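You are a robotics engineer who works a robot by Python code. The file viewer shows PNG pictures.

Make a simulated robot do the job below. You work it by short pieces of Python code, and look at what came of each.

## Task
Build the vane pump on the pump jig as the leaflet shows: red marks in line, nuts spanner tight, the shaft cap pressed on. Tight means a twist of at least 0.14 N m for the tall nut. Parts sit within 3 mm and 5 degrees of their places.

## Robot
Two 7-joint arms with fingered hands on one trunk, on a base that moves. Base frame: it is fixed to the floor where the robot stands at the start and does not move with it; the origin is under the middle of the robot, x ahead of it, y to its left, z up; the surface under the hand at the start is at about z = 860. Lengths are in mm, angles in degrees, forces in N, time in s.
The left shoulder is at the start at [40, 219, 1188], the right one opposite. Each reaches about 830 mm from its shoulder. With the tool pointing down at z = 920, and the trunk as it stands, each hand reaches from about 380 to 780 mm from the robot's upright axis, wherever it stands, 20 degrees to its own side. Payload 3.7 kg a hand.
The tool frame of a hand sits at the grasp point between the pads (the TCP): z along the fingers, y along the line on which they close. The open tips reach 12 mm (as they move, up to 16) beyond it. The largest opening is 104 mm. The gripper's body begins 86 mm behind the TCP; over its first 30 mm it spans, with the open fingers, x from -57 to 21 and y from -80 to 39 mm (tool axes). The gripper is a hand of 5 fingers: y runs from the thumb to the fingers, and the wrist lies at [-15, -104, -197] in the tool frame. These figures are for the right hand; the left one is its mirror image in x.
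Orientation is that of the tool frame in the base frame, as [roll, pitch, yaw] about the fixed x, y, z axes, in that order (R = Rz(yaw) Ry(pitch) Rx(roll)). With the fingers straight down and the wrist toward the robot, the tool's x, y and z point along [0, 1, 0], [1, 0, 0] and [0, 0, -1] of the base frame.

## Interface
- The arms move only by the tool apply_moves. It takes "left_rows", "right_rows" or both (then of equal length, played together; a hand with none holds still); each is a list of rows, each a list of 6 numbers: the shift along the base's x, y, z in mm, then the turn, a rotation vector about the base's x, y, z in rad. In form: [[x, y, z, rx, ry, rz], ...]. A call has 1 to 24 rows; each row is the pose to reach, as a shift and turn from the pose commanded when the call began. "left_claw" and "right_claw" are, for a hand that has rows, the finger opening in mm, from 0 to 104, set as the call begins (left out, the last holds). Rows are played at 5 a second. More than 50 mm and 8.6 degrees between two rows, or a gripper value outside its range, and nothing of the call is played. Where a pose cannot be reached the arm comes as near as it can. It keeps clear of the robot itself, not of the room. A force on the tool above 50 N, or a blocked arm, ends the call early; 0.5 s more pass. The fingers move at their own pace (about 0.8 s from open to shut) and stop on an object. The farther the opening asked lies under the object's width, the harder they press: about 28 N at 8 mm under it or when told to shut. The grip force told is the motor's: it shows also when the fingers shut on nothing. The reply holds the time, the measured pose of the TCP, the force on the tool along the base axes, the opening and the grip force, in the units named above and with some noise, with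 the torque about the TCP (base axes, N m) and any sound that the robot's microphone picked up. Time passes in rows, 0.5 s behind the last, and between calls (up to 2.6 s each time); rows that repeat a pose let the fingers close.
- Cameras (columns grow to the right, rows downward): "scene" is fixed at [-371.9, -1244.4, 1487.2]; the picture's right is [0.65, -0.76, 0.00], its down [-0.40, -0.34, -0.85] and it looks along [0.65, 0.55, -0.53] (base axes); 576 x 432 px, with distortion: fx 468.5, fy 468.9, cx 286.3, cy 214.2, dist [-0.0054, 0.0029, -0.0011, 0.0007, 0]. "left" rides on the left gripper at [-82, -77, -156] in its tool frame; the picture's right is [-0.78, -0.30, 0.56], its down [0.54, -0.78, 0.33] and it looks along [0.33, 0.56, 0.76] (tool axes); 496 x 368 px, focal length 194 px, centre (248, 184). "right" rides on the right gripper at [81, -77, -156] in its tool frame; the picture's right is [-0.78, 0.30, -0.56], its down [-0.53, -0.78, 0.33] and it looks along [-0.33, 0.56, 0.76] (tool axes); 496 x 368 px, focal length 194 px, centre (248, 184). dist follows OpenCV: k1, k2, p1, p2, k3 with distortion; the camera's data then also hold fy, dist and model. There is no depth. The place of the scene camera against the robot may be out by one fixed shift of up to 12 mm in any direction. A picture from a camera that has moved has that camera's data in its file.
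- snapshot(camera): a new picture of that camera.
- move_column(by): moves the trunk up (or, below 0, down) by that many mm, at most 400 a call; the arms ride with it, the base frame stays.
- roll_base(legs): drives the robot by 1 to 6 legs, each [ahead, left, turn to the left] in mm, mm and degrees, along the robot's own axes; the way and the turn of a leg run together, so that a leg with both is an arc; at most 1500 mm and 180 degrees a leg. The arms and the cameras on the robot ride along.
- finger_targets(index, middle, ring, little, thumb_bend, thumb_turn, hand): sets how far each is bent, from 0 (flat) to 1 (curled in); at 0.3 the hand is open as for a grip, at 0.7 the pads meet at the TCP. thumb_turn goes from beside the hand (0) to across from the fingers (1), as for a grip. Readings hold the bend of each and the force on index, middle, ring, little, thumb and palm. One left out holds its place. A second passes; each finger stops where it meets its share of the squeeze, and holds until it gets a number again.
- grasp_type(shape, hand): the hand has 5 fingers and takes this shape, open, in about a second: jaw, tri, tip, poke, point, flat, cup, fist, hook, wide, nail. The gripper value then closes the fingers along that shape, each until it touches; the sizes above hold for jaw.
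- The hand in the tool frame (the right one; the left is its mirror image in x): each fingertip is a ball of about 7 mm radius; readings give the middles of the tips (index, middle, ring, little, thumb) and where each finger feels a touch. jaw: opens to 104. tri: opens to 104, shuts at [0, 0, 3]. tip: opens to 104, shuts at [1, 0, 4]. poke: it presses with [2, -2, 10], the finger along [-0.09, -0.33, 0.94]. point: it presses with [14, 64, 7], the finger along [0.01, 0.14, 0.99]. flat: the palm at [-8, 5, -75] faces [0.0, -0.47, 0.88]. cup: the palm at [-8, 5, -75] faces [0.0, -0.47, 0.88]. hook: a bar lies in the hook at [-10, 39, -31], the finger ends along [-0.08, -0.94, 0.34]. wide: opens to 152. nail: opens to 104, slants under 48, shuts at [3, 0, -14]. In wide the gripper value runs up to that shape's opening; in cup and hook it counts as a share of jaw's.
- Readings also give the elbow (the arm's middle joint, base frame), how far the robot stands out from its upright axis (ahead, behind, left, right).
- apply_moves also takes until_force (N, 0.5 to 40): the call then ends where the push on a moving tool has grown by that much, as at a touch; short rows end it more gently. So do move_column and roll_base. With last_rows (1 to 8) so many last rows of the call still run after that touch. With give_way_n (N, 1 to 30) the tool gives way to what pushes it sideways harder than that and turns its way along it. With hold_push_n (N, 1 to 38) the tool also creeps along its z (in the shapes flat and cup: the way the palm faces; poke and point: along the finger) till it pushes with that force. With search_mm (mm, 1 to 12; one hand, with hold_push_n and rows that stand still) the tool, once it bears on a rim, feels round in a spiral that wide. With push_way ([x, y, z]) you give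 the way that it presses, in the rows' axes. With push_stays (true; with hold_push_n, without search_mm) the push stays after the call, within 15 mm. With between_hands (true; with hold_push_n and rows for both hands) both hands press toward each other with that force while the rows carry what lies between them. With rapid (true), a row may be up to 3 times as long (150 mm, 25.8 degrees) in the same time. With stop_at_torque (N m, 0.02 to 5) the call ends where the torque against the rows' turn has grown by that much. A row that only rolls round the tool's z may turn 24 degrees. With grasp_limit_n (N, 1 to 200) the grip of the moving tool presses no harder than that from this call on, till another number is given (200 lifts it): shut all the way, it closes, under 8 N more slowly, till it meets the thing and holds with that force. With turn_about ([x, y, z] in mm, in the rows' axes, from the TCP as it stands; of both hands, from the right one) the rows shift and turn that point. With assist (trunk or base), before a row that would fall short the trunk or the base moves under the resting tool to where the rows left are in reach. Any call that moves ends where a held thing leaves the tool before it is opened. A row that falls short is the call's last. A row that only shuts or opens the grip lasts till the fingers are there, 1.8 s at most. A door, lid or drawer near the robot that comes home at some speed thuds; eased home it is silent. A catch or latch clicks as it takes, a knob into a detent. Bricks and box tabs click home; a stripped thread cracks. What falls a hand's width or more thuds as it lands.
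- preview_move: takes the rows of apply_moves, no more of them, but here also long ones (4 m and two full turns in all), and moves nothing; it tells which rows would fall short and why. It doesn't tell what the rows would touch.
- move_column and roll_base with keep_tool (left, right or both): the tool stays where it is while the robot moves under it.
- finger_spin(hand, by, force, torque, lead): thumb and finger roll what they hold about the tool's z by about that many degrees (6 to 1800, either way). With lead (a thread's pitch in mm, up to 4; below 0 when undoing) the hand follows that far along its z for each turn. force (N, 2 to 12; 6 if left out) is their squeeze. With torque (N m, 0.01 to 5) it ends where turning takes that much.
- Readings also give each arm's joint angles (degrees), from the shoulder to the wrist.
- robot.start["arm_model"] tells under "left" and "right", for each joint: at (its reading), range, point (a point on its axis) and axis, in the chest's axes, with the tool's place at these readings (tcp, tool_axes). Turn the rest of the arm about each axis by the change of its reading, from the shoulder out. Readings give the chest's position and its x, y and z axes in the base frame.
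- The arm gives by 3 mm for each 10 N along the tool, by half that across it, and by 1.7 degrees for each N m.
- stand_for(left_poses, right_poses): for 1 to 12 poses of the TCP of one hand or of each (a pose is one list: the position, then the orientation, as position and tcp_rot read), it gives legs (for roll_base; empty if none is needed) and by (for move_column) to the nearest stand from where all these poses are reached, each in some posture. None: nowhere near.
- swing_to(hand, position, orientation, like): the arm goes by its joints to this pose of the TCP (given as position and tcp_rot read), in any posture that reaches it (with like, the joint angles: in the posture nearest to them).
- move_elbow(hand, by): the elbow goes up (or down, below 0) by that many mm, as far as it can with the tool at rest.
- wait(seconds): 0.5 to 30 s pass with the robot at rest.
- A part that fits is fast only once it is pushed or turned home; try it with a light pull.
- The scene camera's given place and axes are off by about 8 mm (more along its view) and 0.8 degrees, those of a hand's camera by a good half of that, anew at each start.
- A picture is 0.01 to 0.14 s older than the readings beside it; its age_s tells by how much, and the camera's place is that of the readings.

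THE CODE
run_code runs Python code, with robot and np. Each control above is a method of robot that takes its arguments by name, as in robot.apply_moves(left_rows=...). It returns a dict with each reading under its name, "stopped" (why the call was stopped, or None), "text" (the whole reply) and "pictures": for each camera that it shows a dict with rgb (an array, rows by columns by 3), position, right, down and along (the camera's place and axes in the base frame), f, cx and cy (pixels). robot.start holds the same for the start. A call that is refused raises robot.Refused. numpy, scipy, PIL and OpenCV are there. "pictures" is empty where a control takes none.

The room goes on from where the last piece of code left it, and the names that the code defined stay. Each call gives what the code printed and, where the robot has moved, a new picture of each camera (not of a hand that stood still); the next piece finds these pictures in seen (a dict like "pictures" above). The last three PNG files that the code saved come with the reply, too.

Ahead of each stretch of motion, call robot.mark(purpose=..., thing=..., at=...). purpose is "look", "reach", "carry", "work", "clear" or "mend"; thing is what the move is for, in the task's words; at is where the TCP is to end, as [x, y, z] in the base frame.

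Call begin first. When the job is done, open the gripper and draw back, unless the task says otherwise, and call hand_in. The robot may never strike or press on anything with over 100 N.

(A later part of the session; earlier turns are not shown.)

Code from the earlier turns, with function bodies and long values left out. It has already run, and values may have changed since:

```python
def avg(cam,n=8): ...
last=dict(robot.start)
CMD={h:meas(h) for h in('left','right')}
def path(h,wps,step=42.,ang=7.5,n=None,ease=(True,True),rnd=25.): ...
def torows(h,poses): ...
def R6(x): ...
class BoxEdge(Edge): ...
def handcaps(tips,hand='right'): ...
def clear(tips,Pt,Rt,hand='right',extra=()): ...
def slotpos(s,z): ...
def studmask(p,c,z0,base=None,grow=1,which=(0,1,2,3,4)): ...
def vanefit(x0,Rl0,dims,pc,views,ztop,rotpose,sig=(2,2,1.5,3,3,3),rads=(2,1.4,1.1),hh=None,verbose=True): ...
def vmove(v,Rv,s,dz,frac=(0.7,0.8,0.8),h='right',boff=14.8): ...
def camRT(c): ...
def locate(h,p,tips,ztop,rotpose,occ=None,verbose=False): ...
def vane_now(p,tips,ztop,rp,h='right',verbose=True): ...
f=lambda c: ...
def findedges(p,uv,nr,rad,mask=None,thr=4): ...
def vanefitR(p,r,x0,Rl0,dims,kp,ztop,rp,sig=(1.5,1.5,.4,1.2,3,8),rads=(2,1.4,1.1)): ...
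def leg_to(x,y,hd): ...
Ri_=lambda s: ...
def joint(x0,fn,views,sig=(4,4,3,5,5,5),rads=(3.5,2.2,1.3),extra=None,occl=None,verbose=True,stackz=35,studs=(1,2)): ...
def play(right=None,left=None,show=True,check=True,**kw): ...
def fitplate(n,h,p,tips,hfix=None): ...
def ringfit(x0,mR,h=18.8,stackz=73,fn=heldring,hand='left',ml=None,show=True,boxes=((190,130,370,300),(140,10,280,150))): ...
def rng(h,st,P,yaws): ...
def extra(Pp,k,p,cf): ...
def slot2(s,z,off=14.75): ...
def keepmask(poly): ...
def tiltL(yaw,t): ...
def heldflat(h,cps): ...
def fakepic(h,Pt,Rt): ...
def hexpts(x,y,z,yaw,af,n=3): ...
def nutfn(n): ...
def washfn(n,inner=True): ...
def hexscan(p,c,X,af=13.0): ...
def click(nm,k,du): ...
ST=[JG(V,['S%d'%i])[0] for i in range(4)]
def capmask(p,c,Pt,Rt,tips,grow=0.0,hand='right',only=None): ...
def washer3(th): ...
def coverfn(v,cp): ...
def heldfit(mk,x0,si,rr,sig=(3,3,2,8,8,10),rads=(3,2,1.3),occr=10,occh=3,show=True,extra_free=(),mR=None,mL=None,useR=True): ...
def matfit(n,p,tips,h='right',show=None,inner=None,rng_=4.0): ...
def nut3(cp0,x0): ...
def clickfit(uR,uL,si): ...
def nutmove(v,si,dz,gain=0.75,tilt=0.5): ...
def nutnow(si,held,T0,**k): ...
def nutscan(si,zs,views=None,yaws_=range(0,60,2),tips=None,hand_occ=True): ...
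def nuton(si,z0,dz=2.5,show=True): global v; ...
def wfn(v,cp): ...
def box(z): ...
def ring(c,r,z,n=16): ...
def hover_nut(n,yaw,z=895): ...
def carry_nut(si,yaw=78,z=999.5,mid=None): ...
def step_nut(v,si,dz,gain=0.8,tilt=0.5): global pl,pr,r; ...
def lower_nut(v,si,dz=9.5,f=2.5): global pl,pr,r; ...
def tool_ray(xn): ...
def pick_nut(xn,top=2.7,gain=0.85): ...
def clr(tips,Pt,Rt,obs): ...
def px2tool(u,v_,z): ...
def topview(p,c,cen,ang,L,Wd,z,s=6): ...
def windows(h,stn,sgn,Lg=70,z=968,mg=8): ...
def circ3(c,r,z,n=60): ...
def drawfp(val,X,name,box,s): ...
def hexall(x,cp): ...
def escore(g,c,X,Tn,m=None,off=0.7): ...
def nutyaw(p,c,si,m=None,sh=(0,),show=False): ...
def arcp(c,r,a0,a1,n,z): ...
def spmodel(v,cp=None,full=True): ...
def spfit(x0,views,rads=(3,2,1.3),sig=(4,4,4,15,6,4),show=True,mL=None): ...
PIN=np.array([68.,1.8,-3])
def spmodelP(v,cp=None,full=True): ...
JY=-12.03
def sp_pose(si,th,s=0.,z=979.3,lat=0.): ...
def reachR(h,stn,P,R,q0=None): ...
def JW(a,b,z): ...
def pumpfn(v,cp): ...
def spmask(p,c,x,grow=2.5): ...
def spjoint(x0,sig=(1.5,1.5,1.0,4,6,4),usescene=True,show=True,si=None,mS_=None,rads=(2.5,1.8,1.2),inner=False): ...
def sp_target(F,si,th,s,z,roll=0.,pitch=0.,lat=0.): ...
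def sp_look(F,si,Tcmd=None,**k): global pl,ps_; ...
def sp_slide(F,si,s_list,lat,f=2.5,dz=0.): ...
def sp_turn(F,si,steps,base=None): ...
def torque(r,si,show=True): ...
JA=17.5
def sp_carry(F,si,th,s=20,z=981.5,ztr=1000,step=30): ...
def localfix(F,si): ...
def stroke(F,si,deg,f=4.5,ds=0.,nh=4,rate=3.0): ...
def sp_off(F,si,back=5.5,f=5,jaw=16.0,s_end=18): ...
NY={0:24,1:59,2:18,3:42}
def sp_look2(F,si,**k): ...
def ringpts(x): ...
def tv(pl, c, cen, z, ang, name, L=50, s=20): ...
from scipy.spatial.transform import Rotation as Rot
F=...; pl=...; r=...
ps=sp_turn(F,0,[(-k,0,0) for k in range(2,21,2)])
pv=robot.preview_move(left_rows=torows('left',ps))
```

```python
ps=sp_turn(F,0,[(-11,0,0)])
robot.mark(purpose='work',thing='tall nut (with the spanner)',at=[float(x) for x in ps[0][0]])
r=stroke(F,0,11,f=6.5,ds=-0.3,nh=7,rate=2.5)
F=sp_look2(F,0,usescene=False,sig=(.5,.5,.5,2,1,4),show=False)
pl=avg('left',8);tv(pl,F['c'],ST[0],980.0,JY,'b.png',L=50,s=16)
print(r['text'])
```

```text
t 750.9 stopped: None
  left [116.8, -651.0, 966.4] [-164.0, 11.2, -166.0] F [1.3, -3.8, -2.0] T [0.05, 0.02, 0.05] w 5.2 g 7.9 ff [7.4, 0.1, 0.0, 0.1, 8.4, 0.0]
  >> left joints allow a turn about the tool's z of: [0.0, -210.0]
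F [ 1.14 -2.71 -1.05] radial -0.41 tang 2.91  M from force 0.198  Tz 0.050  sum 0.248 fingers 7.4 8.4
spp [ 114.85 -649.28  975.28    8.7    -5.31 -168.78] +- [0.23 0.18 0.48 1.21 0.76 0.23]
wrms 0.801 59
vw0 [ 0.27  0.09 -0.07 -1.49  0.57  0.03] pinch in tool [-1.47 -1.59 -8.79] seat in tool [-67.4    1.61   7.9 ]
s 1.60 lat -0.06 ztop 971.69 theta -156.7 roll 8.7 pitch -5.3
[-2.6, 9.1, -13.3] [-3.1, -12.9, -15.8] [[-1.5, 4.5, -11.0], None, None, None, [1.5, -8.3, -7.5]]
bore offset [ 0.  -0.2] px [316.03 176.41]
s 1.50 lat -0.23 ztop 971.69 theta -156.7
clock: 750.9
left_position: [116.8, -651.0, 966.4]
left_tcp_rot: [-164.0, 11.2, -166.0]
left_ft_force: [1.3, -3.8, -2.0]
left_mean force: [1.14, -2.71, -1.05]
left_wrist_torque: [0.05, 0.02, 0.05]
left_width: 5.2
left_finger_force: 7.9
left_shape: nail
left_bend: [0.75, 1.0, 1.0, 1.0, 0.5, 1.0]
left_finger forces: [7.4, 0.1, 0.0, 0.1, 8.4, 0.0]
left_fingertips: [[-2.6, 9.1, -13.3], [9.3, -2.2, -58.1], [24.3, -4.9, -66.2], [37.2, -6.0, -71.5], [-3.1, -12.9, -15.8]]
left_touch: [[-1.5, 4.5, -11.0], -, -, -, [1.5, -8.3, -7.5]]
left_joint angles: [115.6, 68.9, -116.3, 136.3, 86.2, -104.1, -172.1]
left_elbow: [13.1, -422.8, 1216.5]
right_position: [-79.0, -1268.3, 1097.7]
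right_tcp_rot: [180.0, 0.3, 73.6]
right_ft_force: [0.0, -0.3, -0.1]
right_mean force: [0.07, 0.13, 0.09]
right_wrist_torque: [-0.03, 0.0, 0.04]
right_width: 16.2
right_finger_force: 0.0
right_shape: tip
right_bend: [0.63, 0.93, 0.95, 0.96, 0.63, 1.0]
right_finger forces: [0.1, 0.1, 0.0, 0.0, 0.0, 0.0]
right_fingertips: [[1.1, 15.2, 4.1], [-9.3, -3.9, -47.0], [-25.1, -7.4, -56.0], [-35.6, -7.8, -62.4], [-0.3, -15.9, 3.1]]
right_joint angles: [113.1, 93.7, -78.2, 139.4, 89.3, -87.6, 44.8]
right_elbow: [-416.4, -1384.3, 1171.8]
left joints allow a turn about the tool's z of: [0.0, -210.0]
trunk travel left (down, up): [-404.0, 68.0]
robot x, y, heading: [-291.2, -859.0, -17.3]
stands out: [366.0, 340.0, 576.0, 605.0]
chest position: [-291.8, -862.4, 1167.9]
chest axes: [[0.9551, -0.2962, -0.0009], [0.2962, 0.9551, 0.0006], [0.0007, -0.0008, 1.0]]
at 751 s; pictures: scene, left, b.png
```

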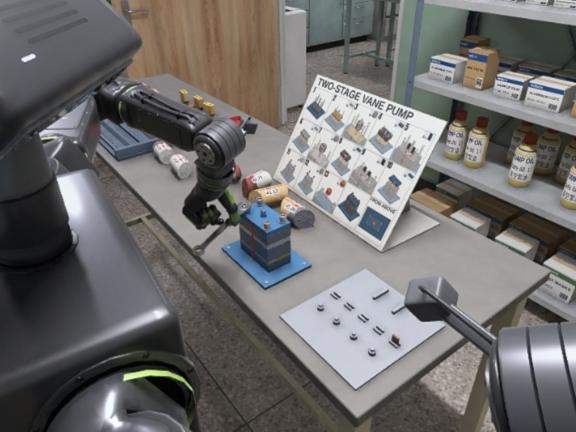

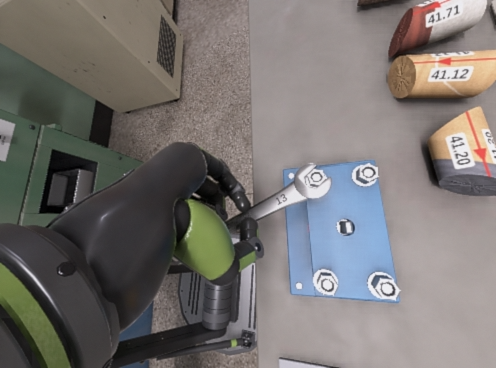

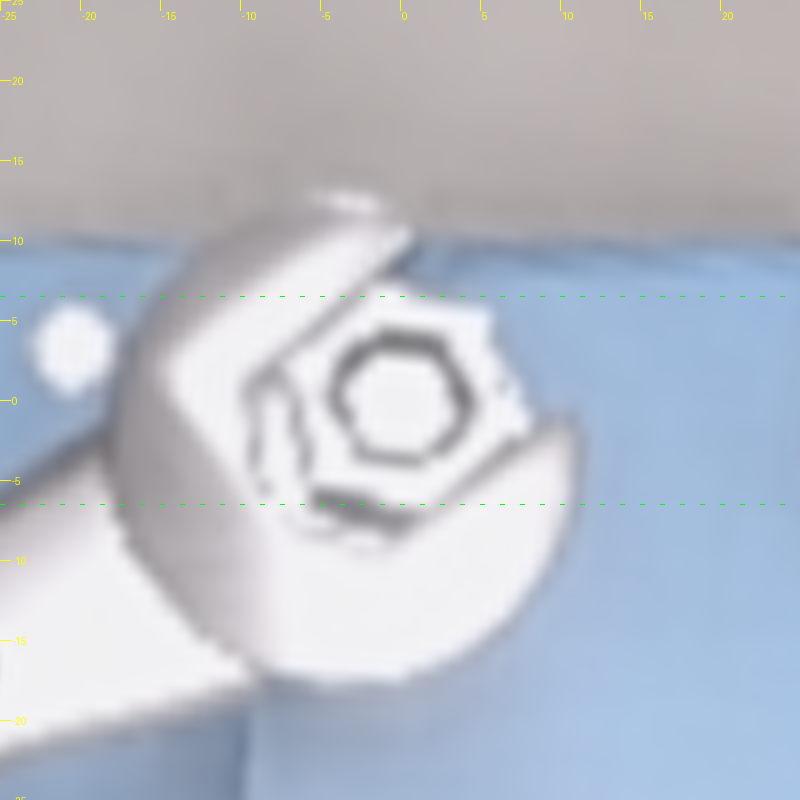

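```python
F['x'][4]=-1.5;F['x'][3]=3
F['seat']=F['x'][:3]-R6(F['x'])@PIN
F=sp_look2(F,0,usescene=True,sig=(.5,.5,.5,2,1.5,4),show=False)
r=sp_off(F,0,back=5.0,f=6.5,s_end=20)
F=sp_look2(F,0,usescene=True,sig=(.5,.5,.5,3,2,4),show=True)
pl=avg('left',8);tv(pl,F['c'],ST[0],981.0,JY,'b.png',L=60,s=16)
```

```text
spp [ 114.4  -649.77  975.59    2.89    0.44 -169.23] +- [0.18 0.17 0.4  1.03 0.47 0.2 ]
wrms 0.821 109
vw0 [ 0.22  0.05 -0.   -0.97  0.52  0.43] pinch in tool [-0.89 -2.07 -9.61] seat in tool [-68.22  -1.06   0.45]
s 2.31 lat 0.49 ztop 979.02 theta -157.2 roll 2.9 pitch 0.4
[-2.6, 9.1, -13.3] [-3.1, -12.9, -15.8] [[-1.5, 4.5, -11.0], None, None, None, [1.5, -8.3, -7.5]]
bore offset [ 0.2 -0.5] px [316.07 176.47]
s 2.25 lat -0.04 ztop 979.02 theta -157.2
t 752.7 stopped: None
  left [103.4, -666.5, 966.3] [-164.0, 11.3, -161.0] F [-0.9, -0.9, -0.6] T [0.02, 0.01, -0.01] w 5.2 g 7.7 ff [8.2, 0.0, 0.0, 0.0, 7.4, 0.1]
  >> left joints allow a turn about the tool's z of: [20.0, -200.0]
spp [ 104.03 -666.86  977.76   -2.88   -2.47 -163.61] +- [0.33 0.18 0.42 1.39 0.51 0.27]
wrms 0.829 75
vw0 [ 0.3   0.03  0.07 -1.03 -0.8  -1.46] pinch in tool [-2.74 -2.82 -7.98] seat in tool [-69.52  -0.3    5.09]
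s 18.33 lat 2.60 ztop 977.92 theta -151.6 roll -2.9 pitch -2.5
[-2.6, 9.1, -13.3] [-2.1, -13.2, -15.1] [[-2.0, 4.5, -10.6], None, None, None, [-1.4, -7.4, -7.4]]
bore offset [ 1.8 -1. ] px [332.82 161.46]
s 19.27 lat 0.77 ztop 977.92 theta -151.6
at 753 s; pictures: scene, left, a.png, c.png, b.png
```

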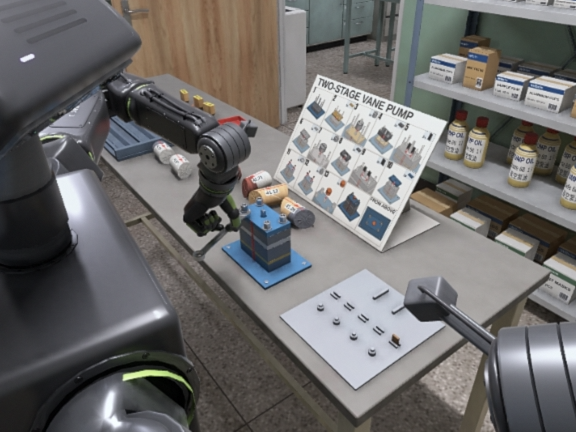

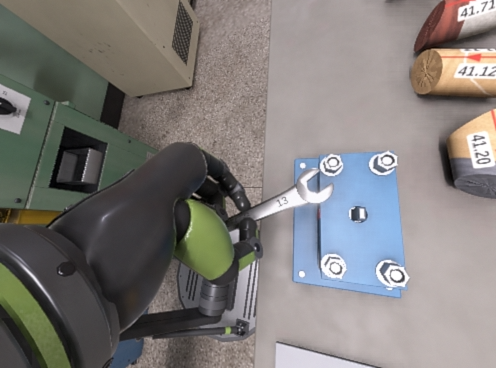

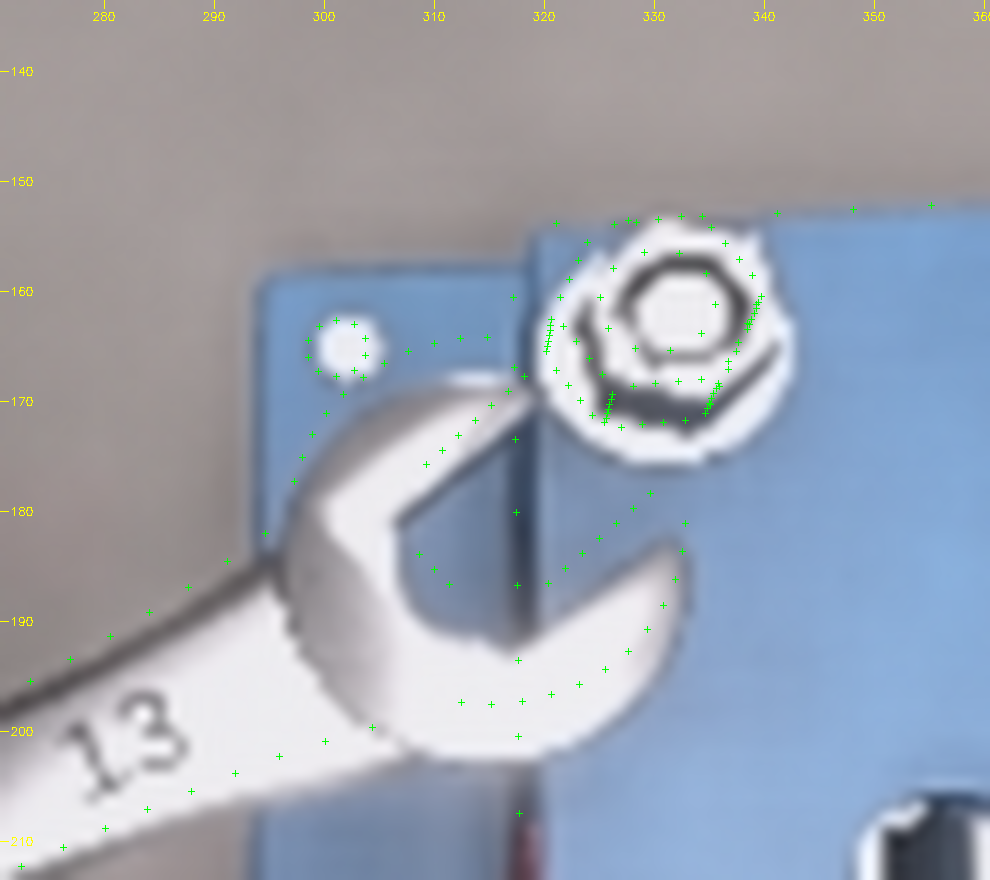

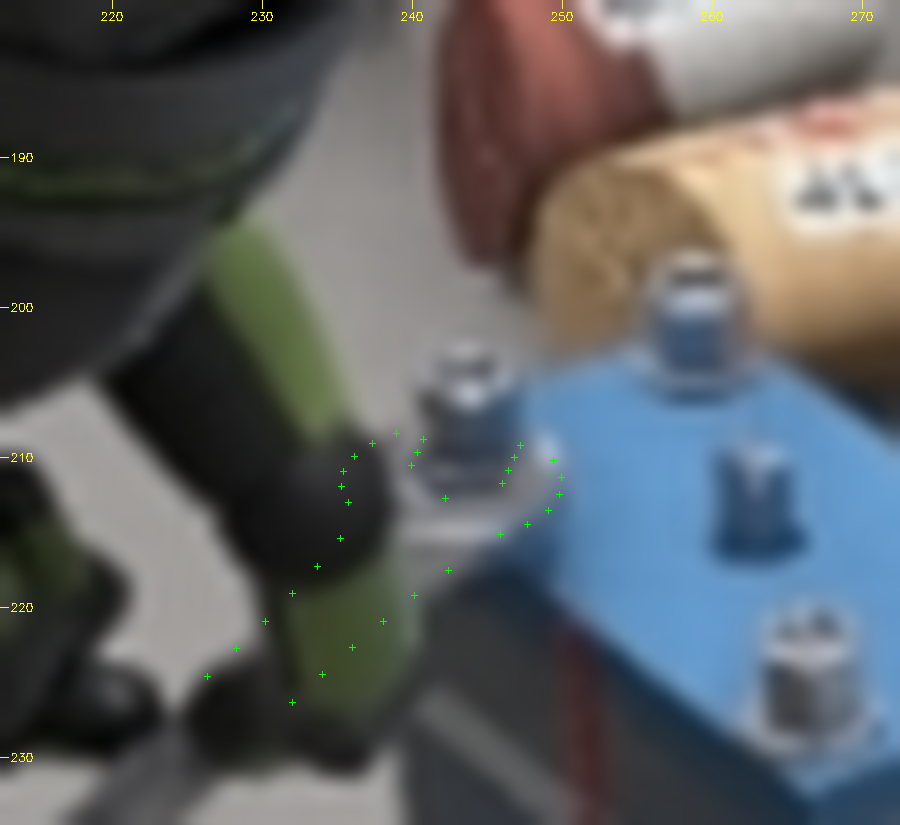

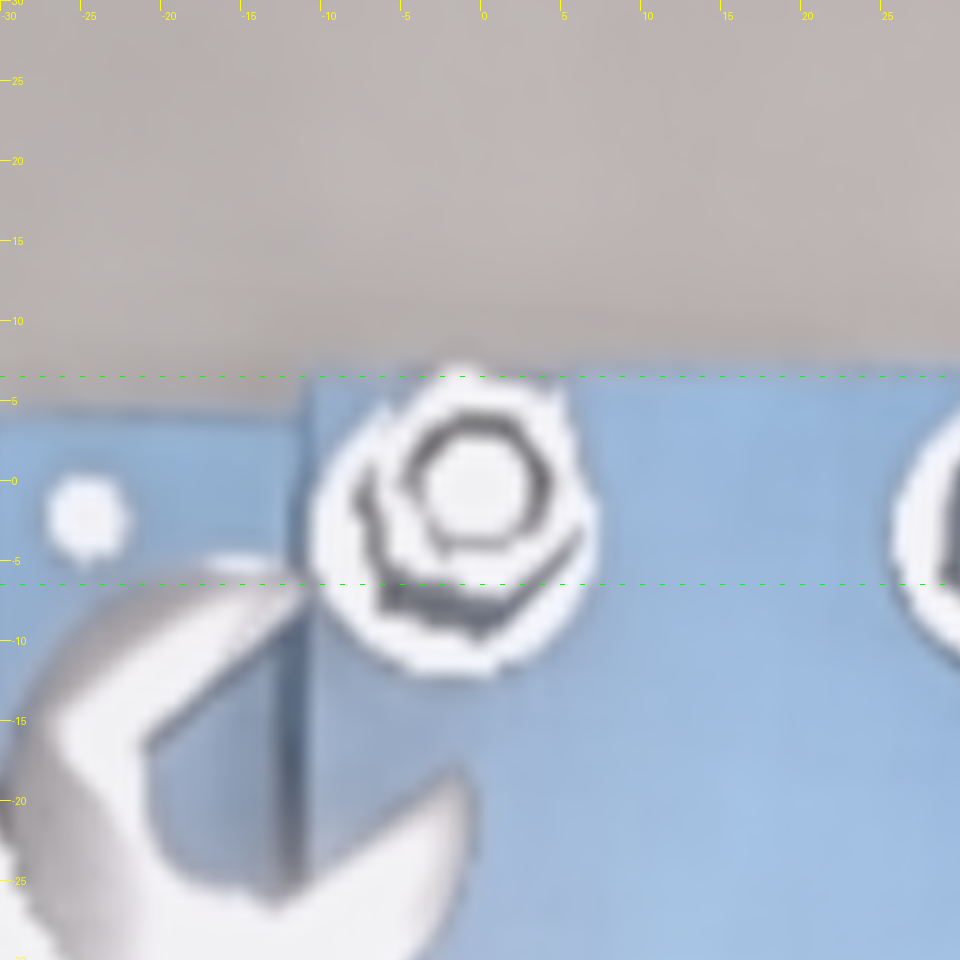

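```python
NY[0]=3
F['x'][5]=-167.3;F['x'][4]=0;F['x'][3]=0;F['x'][:2]=[102,-666.5]
F['seat']=F['x'][:3]-R6(F['x'])@PIN
F=sp_look2(F,0,usescene=True,sig=(.7,.7,.7,3,2,4),show=True)
ps=sp_carry(F,3,67,s=21,z=983,ztr=1002)
for P,R in ps: print(np.round(P,1), np.round(Rot.from_matrix(R).as_euler('xyz',degrees=True),0))
```

```text
spp [ 100.23 -666.47  978.25   -4.75    0.37 -167.92] +- [0.14 0.17 0.53 1.26 0.55 0.18]
wrms 0.66 104
vw0 [ 0.29 -0.12 -0.1  -1.51 -0.71 -2.28] pinch in tool [ 0.12 -1.3  -8.45] seat in tool [-66.95  -5.04   2.7 ]
s 22.58 lat 6.89 ztop 981.83 theta -155.9 roll -4.8 pitch 0.4
[-2.6, 9.1, -13.3] [-2.1, -13.2, -15.1] [[-2.0, 4.5, -10.6], None, None, None, [-1.4, -7.4, -7.4]]
bore offset [ 1.2 -0.7] px [332.79 161.49]
s 23.27 lat 5.69 ztop 981.83 theta -155.9
[(-32, 21, 995), (-26, 20, 1002), (-18, 20, 1002), (-11, 19, 1002), (-4, 18, 1002), (1, 16, 1002), (7, 15, 1002), (11, 14, 1002), (15, 13, 1002), (19, 13, 1002), (21, 12, 1002), (23, 12, 1002), (25, 13, 1002), (26, 14, 1001), (26, 15, 1001), (26, 17, 1001), (26, 20, 1001), (26, 23, 1001), (25, 27, 1001), (24, 32, 1001), (23, 38, 1001), (22, 44, 1001), (21, 51, 1001), (21, 58, 1001), (21, 61, 991), (21, 61, 983)]
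[ 101.  -666.1  983.3] [-164.   11. -161.]
[ 105.8 -663.2  990.1] [-165.   11. -165.]
[ 112.8 -658.9  990.2] [-165.   11. -171.]
[ 119.7 -654.5  990.2] [-165.   11. -177.]
[ 126.7 -650.2  990.3] [-165.   11.  177.]
[ 133.7 -645.8  990.3] [-165.   11.  171.]
[ 140.7 -641.5  990.4] [-165.   11.  165.]
[ 147.7 -637.2  990.4] [-165.   11.  159.]
[ 154.6 -632.8  990.5] [-165.   11.  153.]
[ 161.6 -628.5  990.5] [-165.   11.  147.]
[ 168.6 -624.1  990.5] [-165.   11.  141.]
[ 175.6 -619.8  990.6] [-165.   11.  135.]
[ 182.6 -615.5  990.6] [-165.   11.  130.]
[ 189.6 -611.1  990.7] [-165.   11.  124.]
[ 196.5 -606.8  990.7] [-165.   11.  118.]
[ 203.5 -602.4  990.8] [-165.   11.  112.]
[ 210.5 -598.1  990.8] [-165.   11.  106.]
[ 217.5 -593.8  990.8] [-165.   11.  100.]
[ 224.5 -589.4  990.9] [-165.   11.   94.]
[ 231.4 -585.1  990.9] [-165.   11.   88.]
[ 238.4 -580.7  991. ] [-165.   11.   82.]
[ 245.4 -576.4  991. ] [-165.   10.   76.]
[ 252.4 -572.1  991.1] [-165.   10.   70.]
[ 259.4 -567.7  991.1] [-165.   10.   64.]
[ 262.3 -565.9  981. ] [-165.   10.   62.]
[ 262.3 -565.9  972.1] [-165.   10.   62.]
at 753 s; pictures: a.png, b.png, c.png
```

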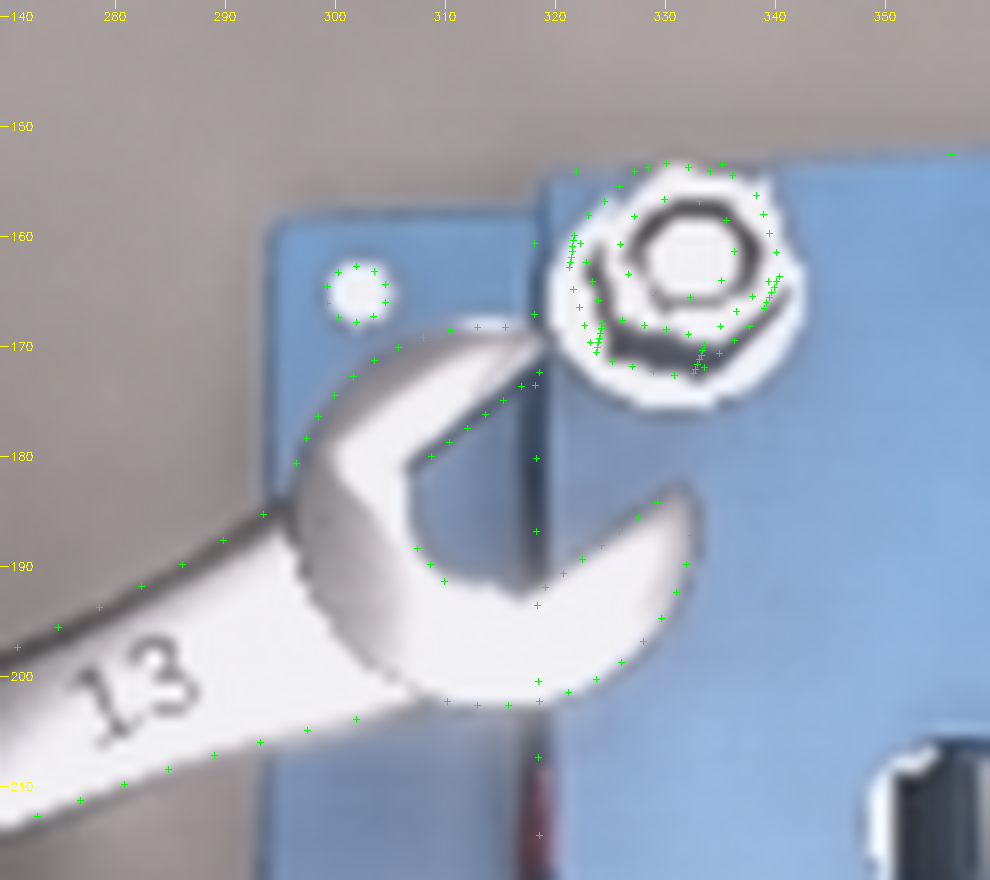

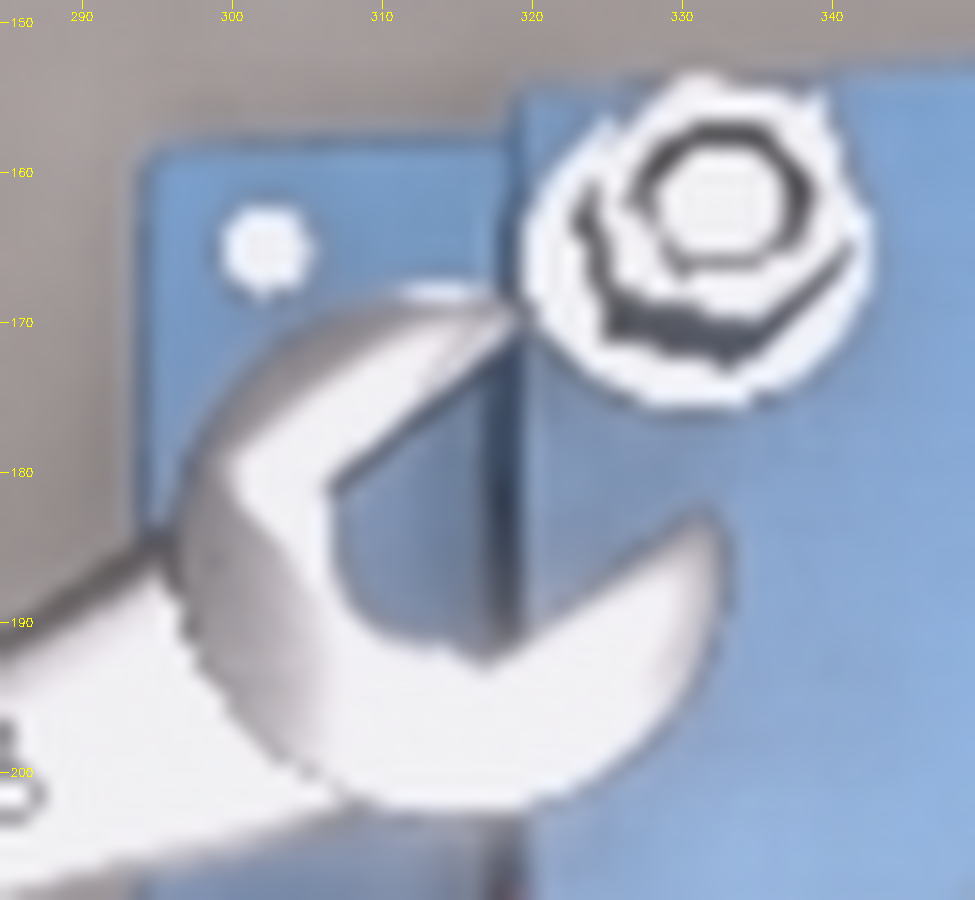

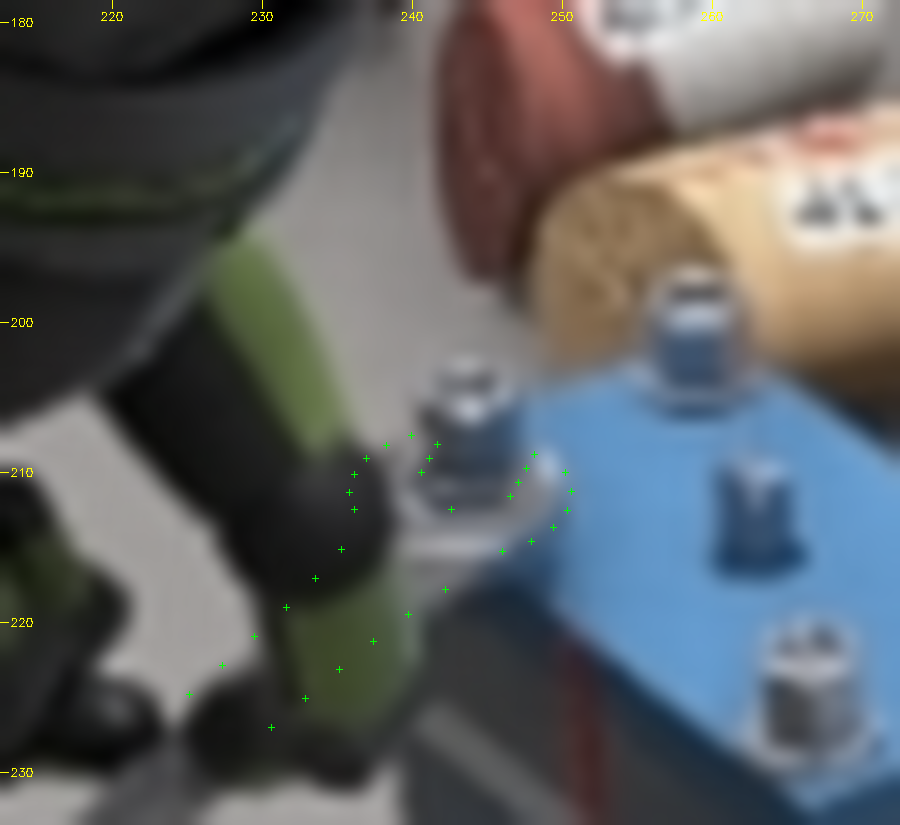

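```python
from scipy.spatial.transform import Slerp
def RZ(d): return Rot.from_euler('z',d,degrees=True).as_matrix()
def swing(P0,R0,P1,R1,dyaw,ztr,amax=8.0,smax=40,lift=2,drop=2):
    Rb=RZ(-dyaw)@R1
    sl=Slerp([0,1],Rot.from_matrix([R0,Rb]))
    n=int(np.ceil(max(abs(dyaw)/amax,np.linalg.norm((P1-P0)[:2])/smax)))+2
    w=np.ones(n);w[0]=.35;w[1]=.75;w[-1]=.35;w[-2]=.75
    t=np.cumsum(w)/w.sum()
    ps=[]
    for k in range(lift):
        ps.append((np.r_[P0[:2],P0[2]+(ztr-P0[2])*(0.35,0.75,0.9)[k]],R0))
    for u in t:
        ps.append((np.r_[P0[:2]+(P1[:2]-P0[:2])*u,ztr],RZ(dyaw*u)@sl(u).as_matrix()))
    ps[-1]=(np.r_[P1[:2],ztr+(P1[2]-ztr)*0.15],R1)
    for k in range(drop):
        ps.append((np.r_[P1[:2],ztr+(P1[2]-ztr)*(0.15+0.85*np.sin((k+1)/drop*np.pi/2))],R1))
    return ps
P0,R0=CMD['left']
P1,R1=sp_target(F,3,67,22,982,roll=-2.5,pitch=0)
dy=67-(F['x'][5]-JY);print(dy)
ps=swing(P0,R0,P1,R1,dy,992)
print(len(ps),np.round(P1,1),np.round(Rot.from_matrix(R1).as_euler('xyz',degrees=True),1))
sub=ps[1::2]+[ps[-1],sp_target(F,3,67,2,979),sp_target(F,3,40,2,979),sp_target(F,3,10,2,979),sp_target(F,3,-20,2,979)]
pv=robot.preview_move(left_rows=torows('left',sub[:12]));print(pv['text'][:500])
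try:
    pv=robot.preview_move(left_rows=torows('left',sub));print(pv['text'][:500])
except Exception as e: print(e)
import dis
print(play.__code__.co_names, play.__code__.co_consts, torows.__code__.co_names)
```

```text
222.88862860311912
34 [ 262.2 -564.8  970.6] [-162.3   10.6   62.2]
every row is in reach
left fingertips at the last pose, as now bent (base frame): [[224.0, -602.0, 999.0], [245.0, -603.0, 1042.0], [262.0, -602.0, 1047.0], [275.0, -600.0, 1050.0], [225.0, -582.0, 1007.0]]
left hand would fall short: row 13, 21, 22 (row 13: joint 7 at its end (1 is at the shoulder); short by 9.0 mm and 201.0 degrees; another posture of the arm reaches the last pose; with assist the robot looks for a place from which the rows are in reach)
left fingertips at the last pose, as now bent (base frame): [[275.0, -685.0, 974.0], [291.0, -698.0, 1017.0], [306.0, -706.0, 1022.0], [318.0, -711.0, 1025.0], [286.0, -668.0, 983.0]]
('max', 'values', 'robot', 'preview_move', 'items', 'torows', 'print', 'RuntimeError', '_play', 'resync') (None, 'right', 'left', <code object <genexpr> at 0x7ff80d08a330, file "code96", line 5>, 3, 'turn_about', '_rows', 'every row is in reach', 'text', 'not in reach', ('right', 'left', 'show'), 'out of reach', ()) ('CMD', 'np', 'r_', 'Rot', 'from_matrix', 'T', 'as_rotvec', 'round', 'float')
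at 753 s; pictures: scene
```

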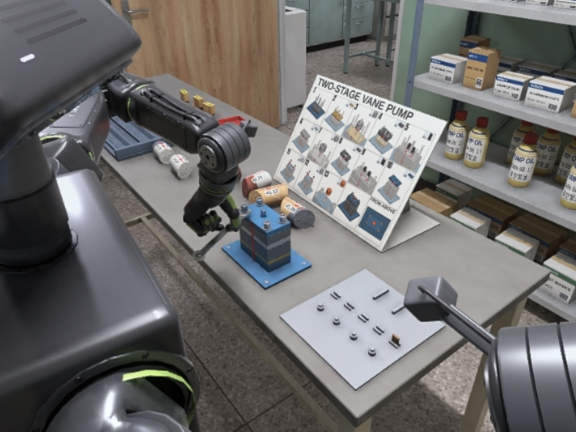

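```python
def unwrap_rows(rows):
    out=[];prev=np.zeros(3)
    for r_ in rows:
        v=np.array(r_[3:]);a=np.linalg.norm(v)
        c=[v]
        if a>1e-6:c+= [v*(a-2*np.pi)/a, v*(a+2*np.pi)/a]
        v=min(c,key=lambda w:np.linalg.norm(w-prev));prev=v
        out.append([float(x) for x in list(r_[:3])+list(v)])
    return out
pv=robot.preview_move(left_rows=unwrap_rows(torows('left',sub)));print(pv['text'][:700])
```

```text
every row is in reach
left fingertips at the last pose, as now bent (base frame): [[275.0, -685.0, 974.0], [291.0, -698.0, 1017.0], [306.0, -706.0, 1022.0], [318.0, -711.0, 1025.0], [286.0, -668.0, 983.0]]
at 753 s; pictures: scene
```

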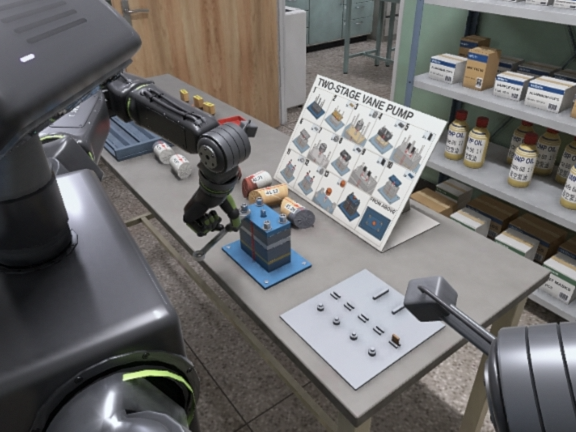

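```python
P1,R1=sp_target(F,3,67,22,981.5,roll=F['x'][3],pitch=F['x'][4])
ps=swing(P0,R0,P1,R1,dy,992)
robot.mark(purpose='reach',thing='tall nut (with the spanner)',at=[float(x) for x in P1])
r=play(left=ps[:19],check=False)
r=play(left=ps[19:],check=False)
F=sp_look2(F,3,usescene=True,sig=(.7,.7,.7,3,2,4),show=True)
pl=avg('left',8);tv(pl,F['c'],ST[3],980.0,F['x'][5]+JA+180,'b.png',L=70,s=14)
```

```text
t 757.0 stopped: None
  left [196.6, -606.3, 987.9] [-163.8, 11.0, -33.7] F [0.0, -0.7, -0.1] T [0.02, -0.01, -0.01] w 5.2 g 7.9 ff [8.6, 0.1, 0.0, 0.0, 7.3, 0.0]
  >> left joints allow a turn about the tool's z of: [100.0, -230.0]
t 761.1 stopped: None
  left [264.0, -563.6, 967.2] [-163.9, 11.1, 61.6] F [-0.1, 0.6, -0.3] T [-0.01, -0.02, 0.01] w 5.5 g 7.7 ff [7.8, 0.0, 0.0, 0.0, 6.9, 0.0]
  >> left joints allow a turn about the tool's z of: [80.0, -150.0]
spp [ 265.61 -564.1   976.13   -4.66    1.99   55.95] +- [0.17 0.15 0.61 1.27 0.56 0.17]
wrms 0.764 123
vw0 [ 0.1  -0.04 -0.04  0.38  0.19  0.7 ] pinch in tool [-1.36 -1.55 -9.59] seat in tool [-68.81  -4.6   -0.8 ]
s 22.13 lat -2.80 ztop 981.62 theta 68.0 roll -4.7 pitch 2.0
[-3.7, 8.5, -13.5] [-2.1, -12.4, -13.8] [[-2.9, 4.2, -12.5], None, None, None, [-3.1, -8.1, -7.2]]
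bore offset [-0.1  0.1] px [339.97 165.78]
s 22.06 lat -2.92 ztop 981.62 theta 68.0
at 761 s; pictures: scene, left, a.png, c.png, b.png
```

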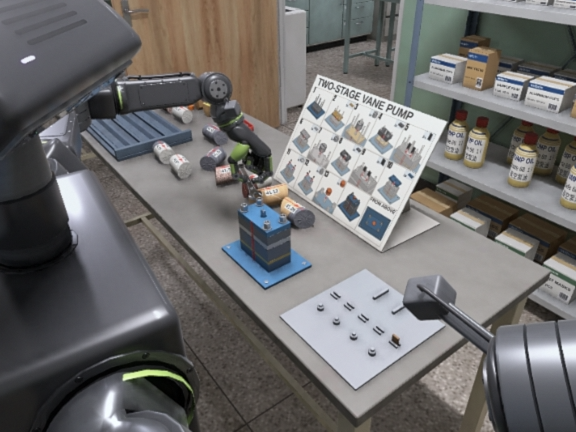

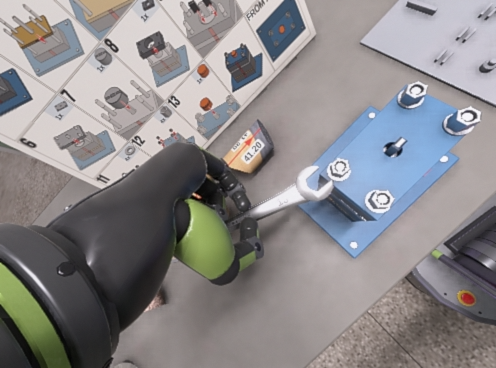

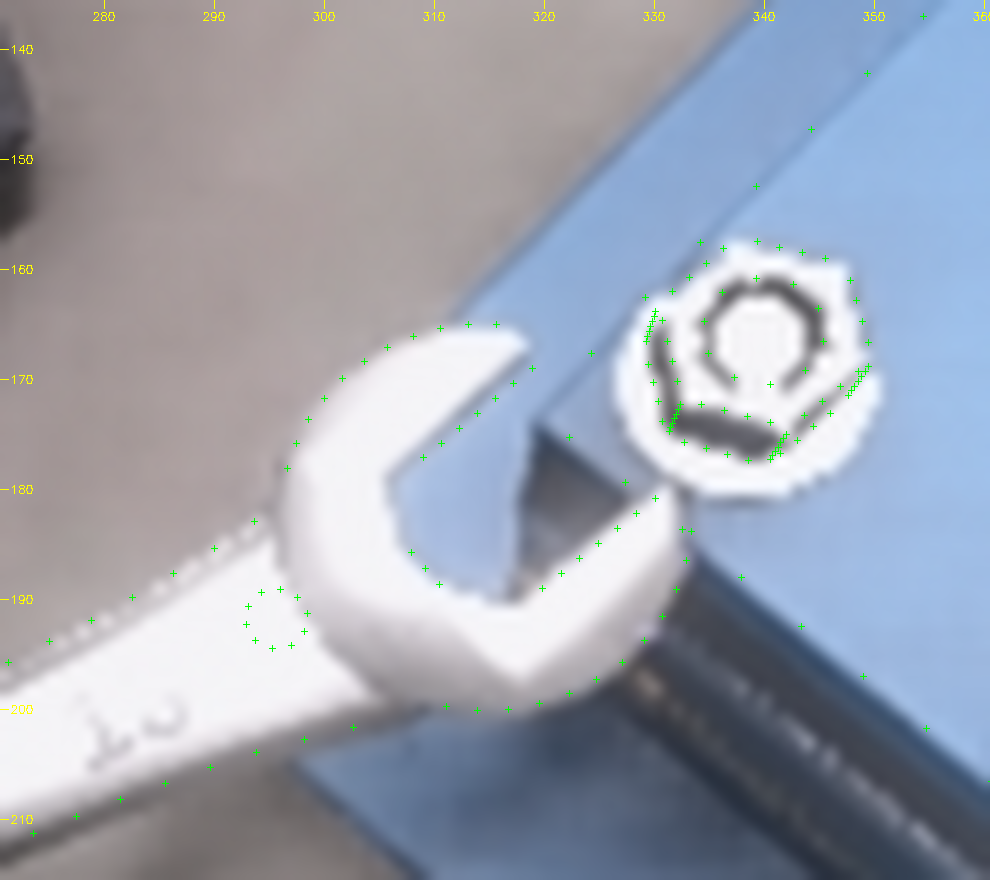

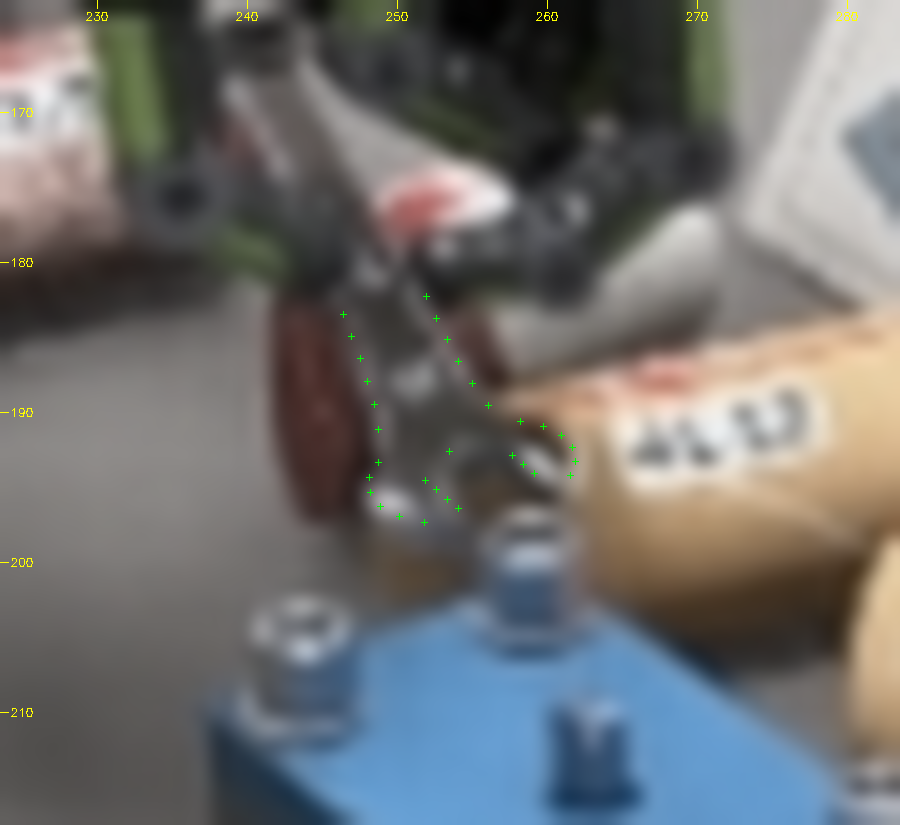

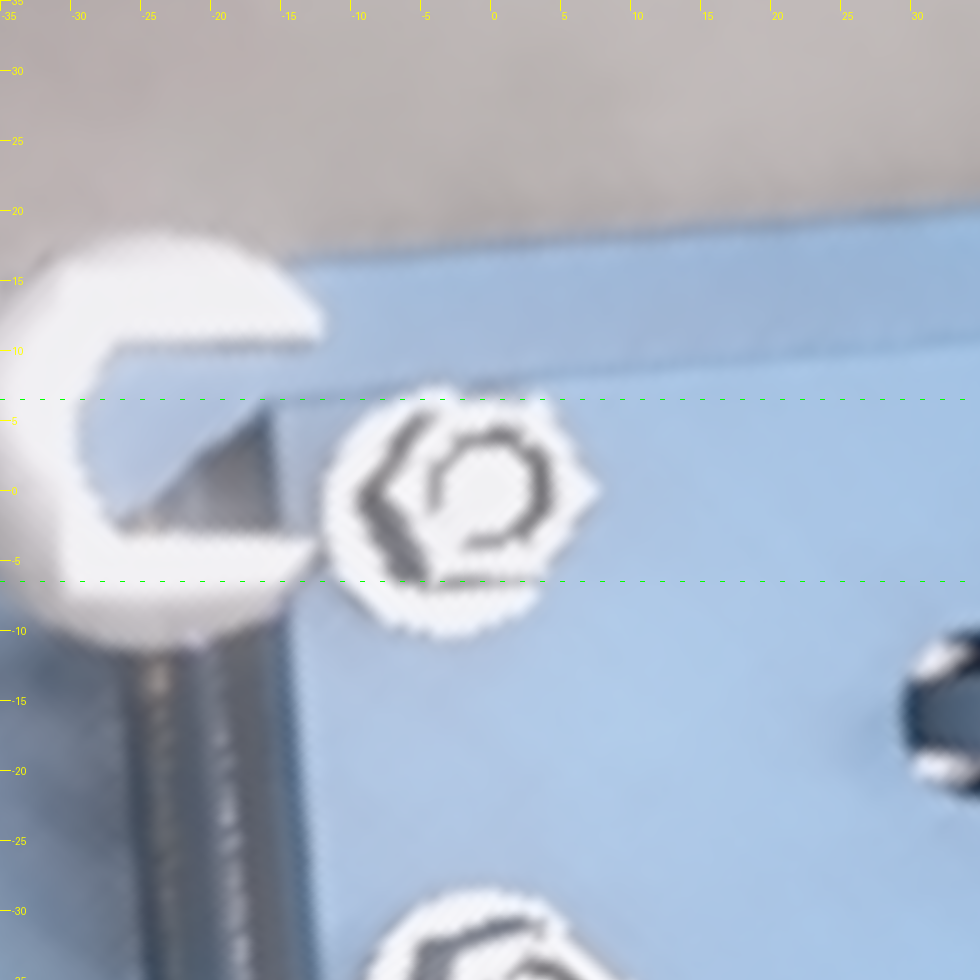

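```python
P,R=sp_target(F,3,68.3,16.5,979.3,roll=F['x'][3]+1,pitch=F['x'][4]-1,lat=0)
robot.mark(purpose='reach',thing='tall nut (with the spanner)',at=[float(x) for x in P])
r=play(left=path('left',[(P,R)],n=2),check=False)
F=sp_look2(F,3,usescene=True,sig=(.5,.5,.5,2,1,4),show=False)
pl=avg('left',8);tv(pl,F['c'],ST[3],F['seat'][2],F['x'][5]+JA+180,'a.png',L=60,s=14);tv(pl,F['c'],ST[3],981,F['x'][5]+JA+180,'b.png',L=60,s=14)
```

```text
t 761.9 stopped: None
  left [259.8, -570.0, 965.9] [-162.9, 10.2, 62.4] F [0.5, 0.6, -0.4] T [-0.01, 0.0, -0.02] w 5.5 g 7.8 ff [7.8, 0.2, 0.0, 0.0, 6.8, 0.0]
  >> left joints allow a turn about the tool's z of: [80.0, -150.0]
spp [ 261.75 -568.24  974.72   -4.09    0.74   56.32] +- [0.17 0.14 0.44 1.19 0.43 0.17]
wrms 0.79 113
vw0 [ 0.07 -0.04 -0.08 -0.09  0.06 -0.39] pinch in tool [-1.21 -1.37 -9.51] seat in tool [-68.57  -4.51  -0.13]
s 16.81 lat -0.86 ztop 978.72 theta 68.4 roll -4.1 pitch 0.7
[-3.7, 8.5, -13.5] [-2.1, -12.4, -13.8] [[-3.1, 3.3, -11.4], None, None, None, [-3.0, -8.2, -7.4]]
bore offset [-0.1  0.4] px [333.12 168.34]
s 16.45 lat -1.07 ztop 978.72 theta 68.4
at 762 s; pictures: scene, left, a.png, b.png
```

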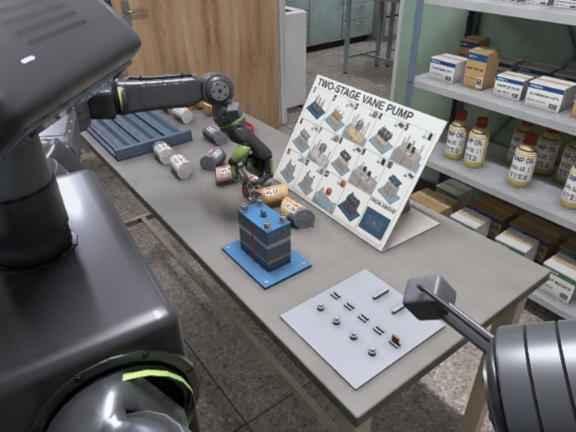

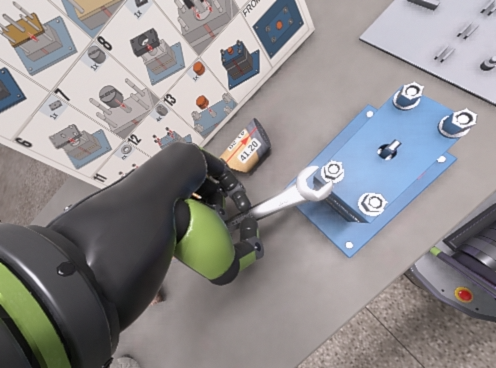

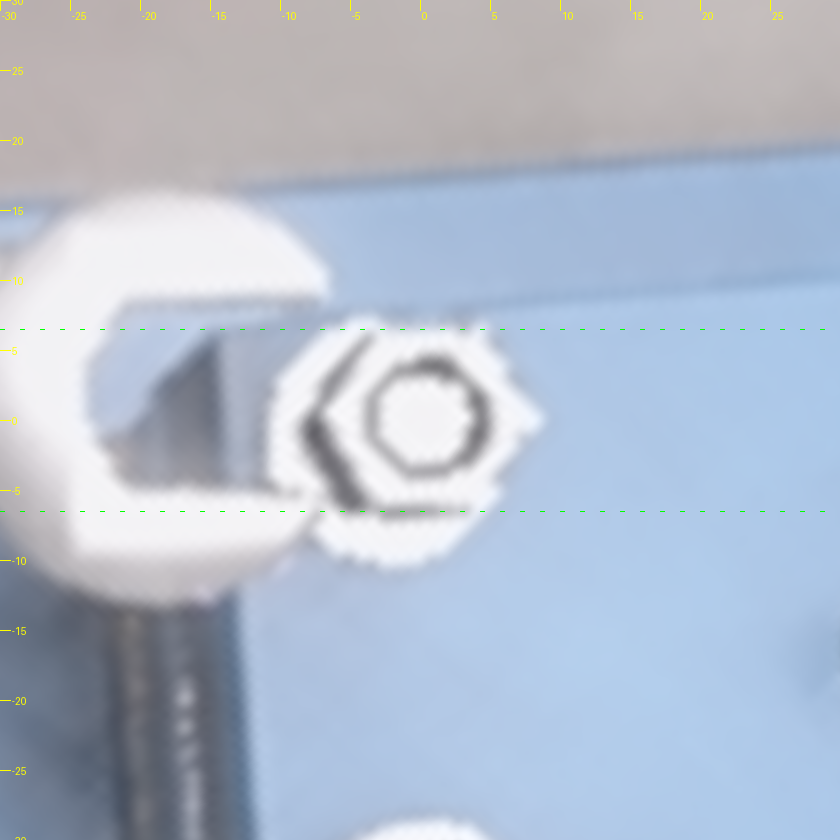

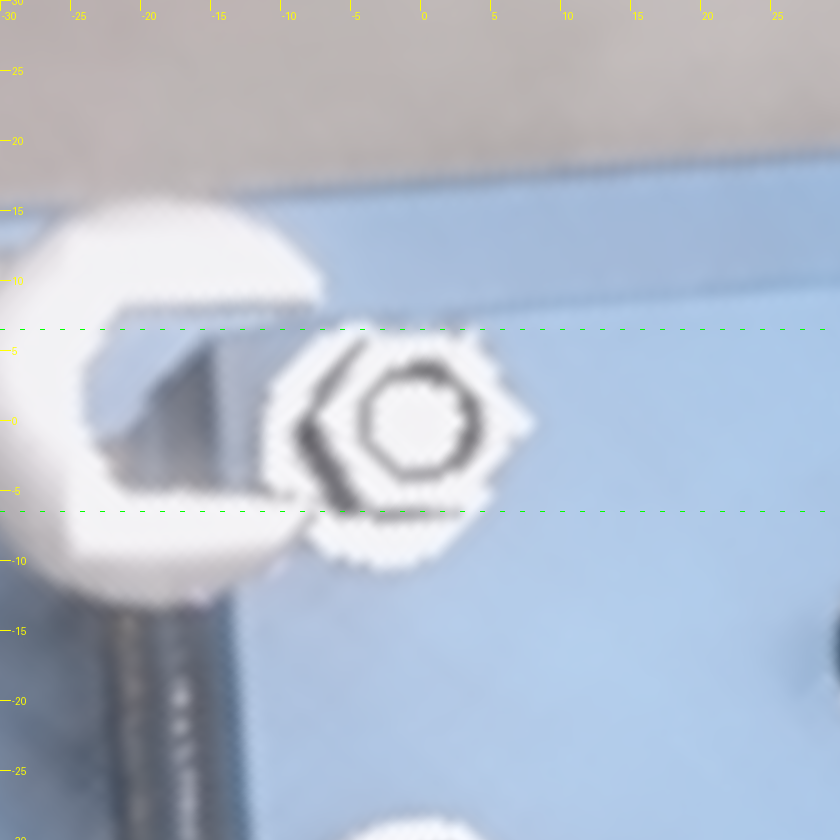

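```python
P,R=sp_target(F,3,68.4,2.5,F['seat'][2],roll=F['x'][3],pitch=F['x'][4],lat=0.4)
robot.mark(purpose='reach',thing='tall nut (with the spanner)',at=[float(x) for x in P])
r=sp_slide(F,3,[15.8,14,11.5,8.5,5.5,3.2,2.5],0.4,f=4)
F=sp_look2(F,3,usescene=True,sig=(.5,.5,.5,2,1,4),show=False)
pl=avg('left',8);tv(pl,F['c'],ST[3],980,F['x'][5]+JA+180,'a.png',L=60,s=14)
```

```text
t 763.4 stopped: stopped in row 5 (left hand): the force on the tool changed by as much as was asked; the commanded pose now lies on the row's line, as far along as the tool got
  left [257.4, -572.9, 964.7] [-162.9, 10.3, 62.4] F [-0.8, 0.2, 0.0] T [0.02, 0.01, 0.0] w 5.5 g 7.8 ff [8.9, 0.0, 0.1, 0.1, 7.9, 0.1]
  >> left joints allow a turn about the tool's z of: [80.0, -150.0] | stopped in row 5 (left hand): the force on the tool changed by as much as was asked; the commanded pose now lies on the row's line, as far along as the tool got
spp [ 259.18 -572.27  973.31   -2.77   -0.24   56.49] +- [0.17 0.14 0.45 1.3  0.46 0.17]
wrms 0.793 116
vw0 [ 0.09 -0.11 -0.21 -0.38 -0.49 -0.41] pinch in tool [-0.35 -1.19 -9.03] seat in tool [-67.58  -3.72   1.47]
s 12.08 lat 0.16 ztop 976.11 theta 68.5 roll -2.8 pitch -0.2
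[-3.2, 9.9, -12.5] [-1.6, -12.3, -15.3] [[-2.4, 4.8, -10.7], None, None, None, [0.0, -6.0, -6.9]]
bore offset [-0.3  0.2] px [327.01 171.24]
s 11.97 lat -0.18 ztop 976.11 theta 68.5
at 763 s; pictures: scene, left, a.png
```

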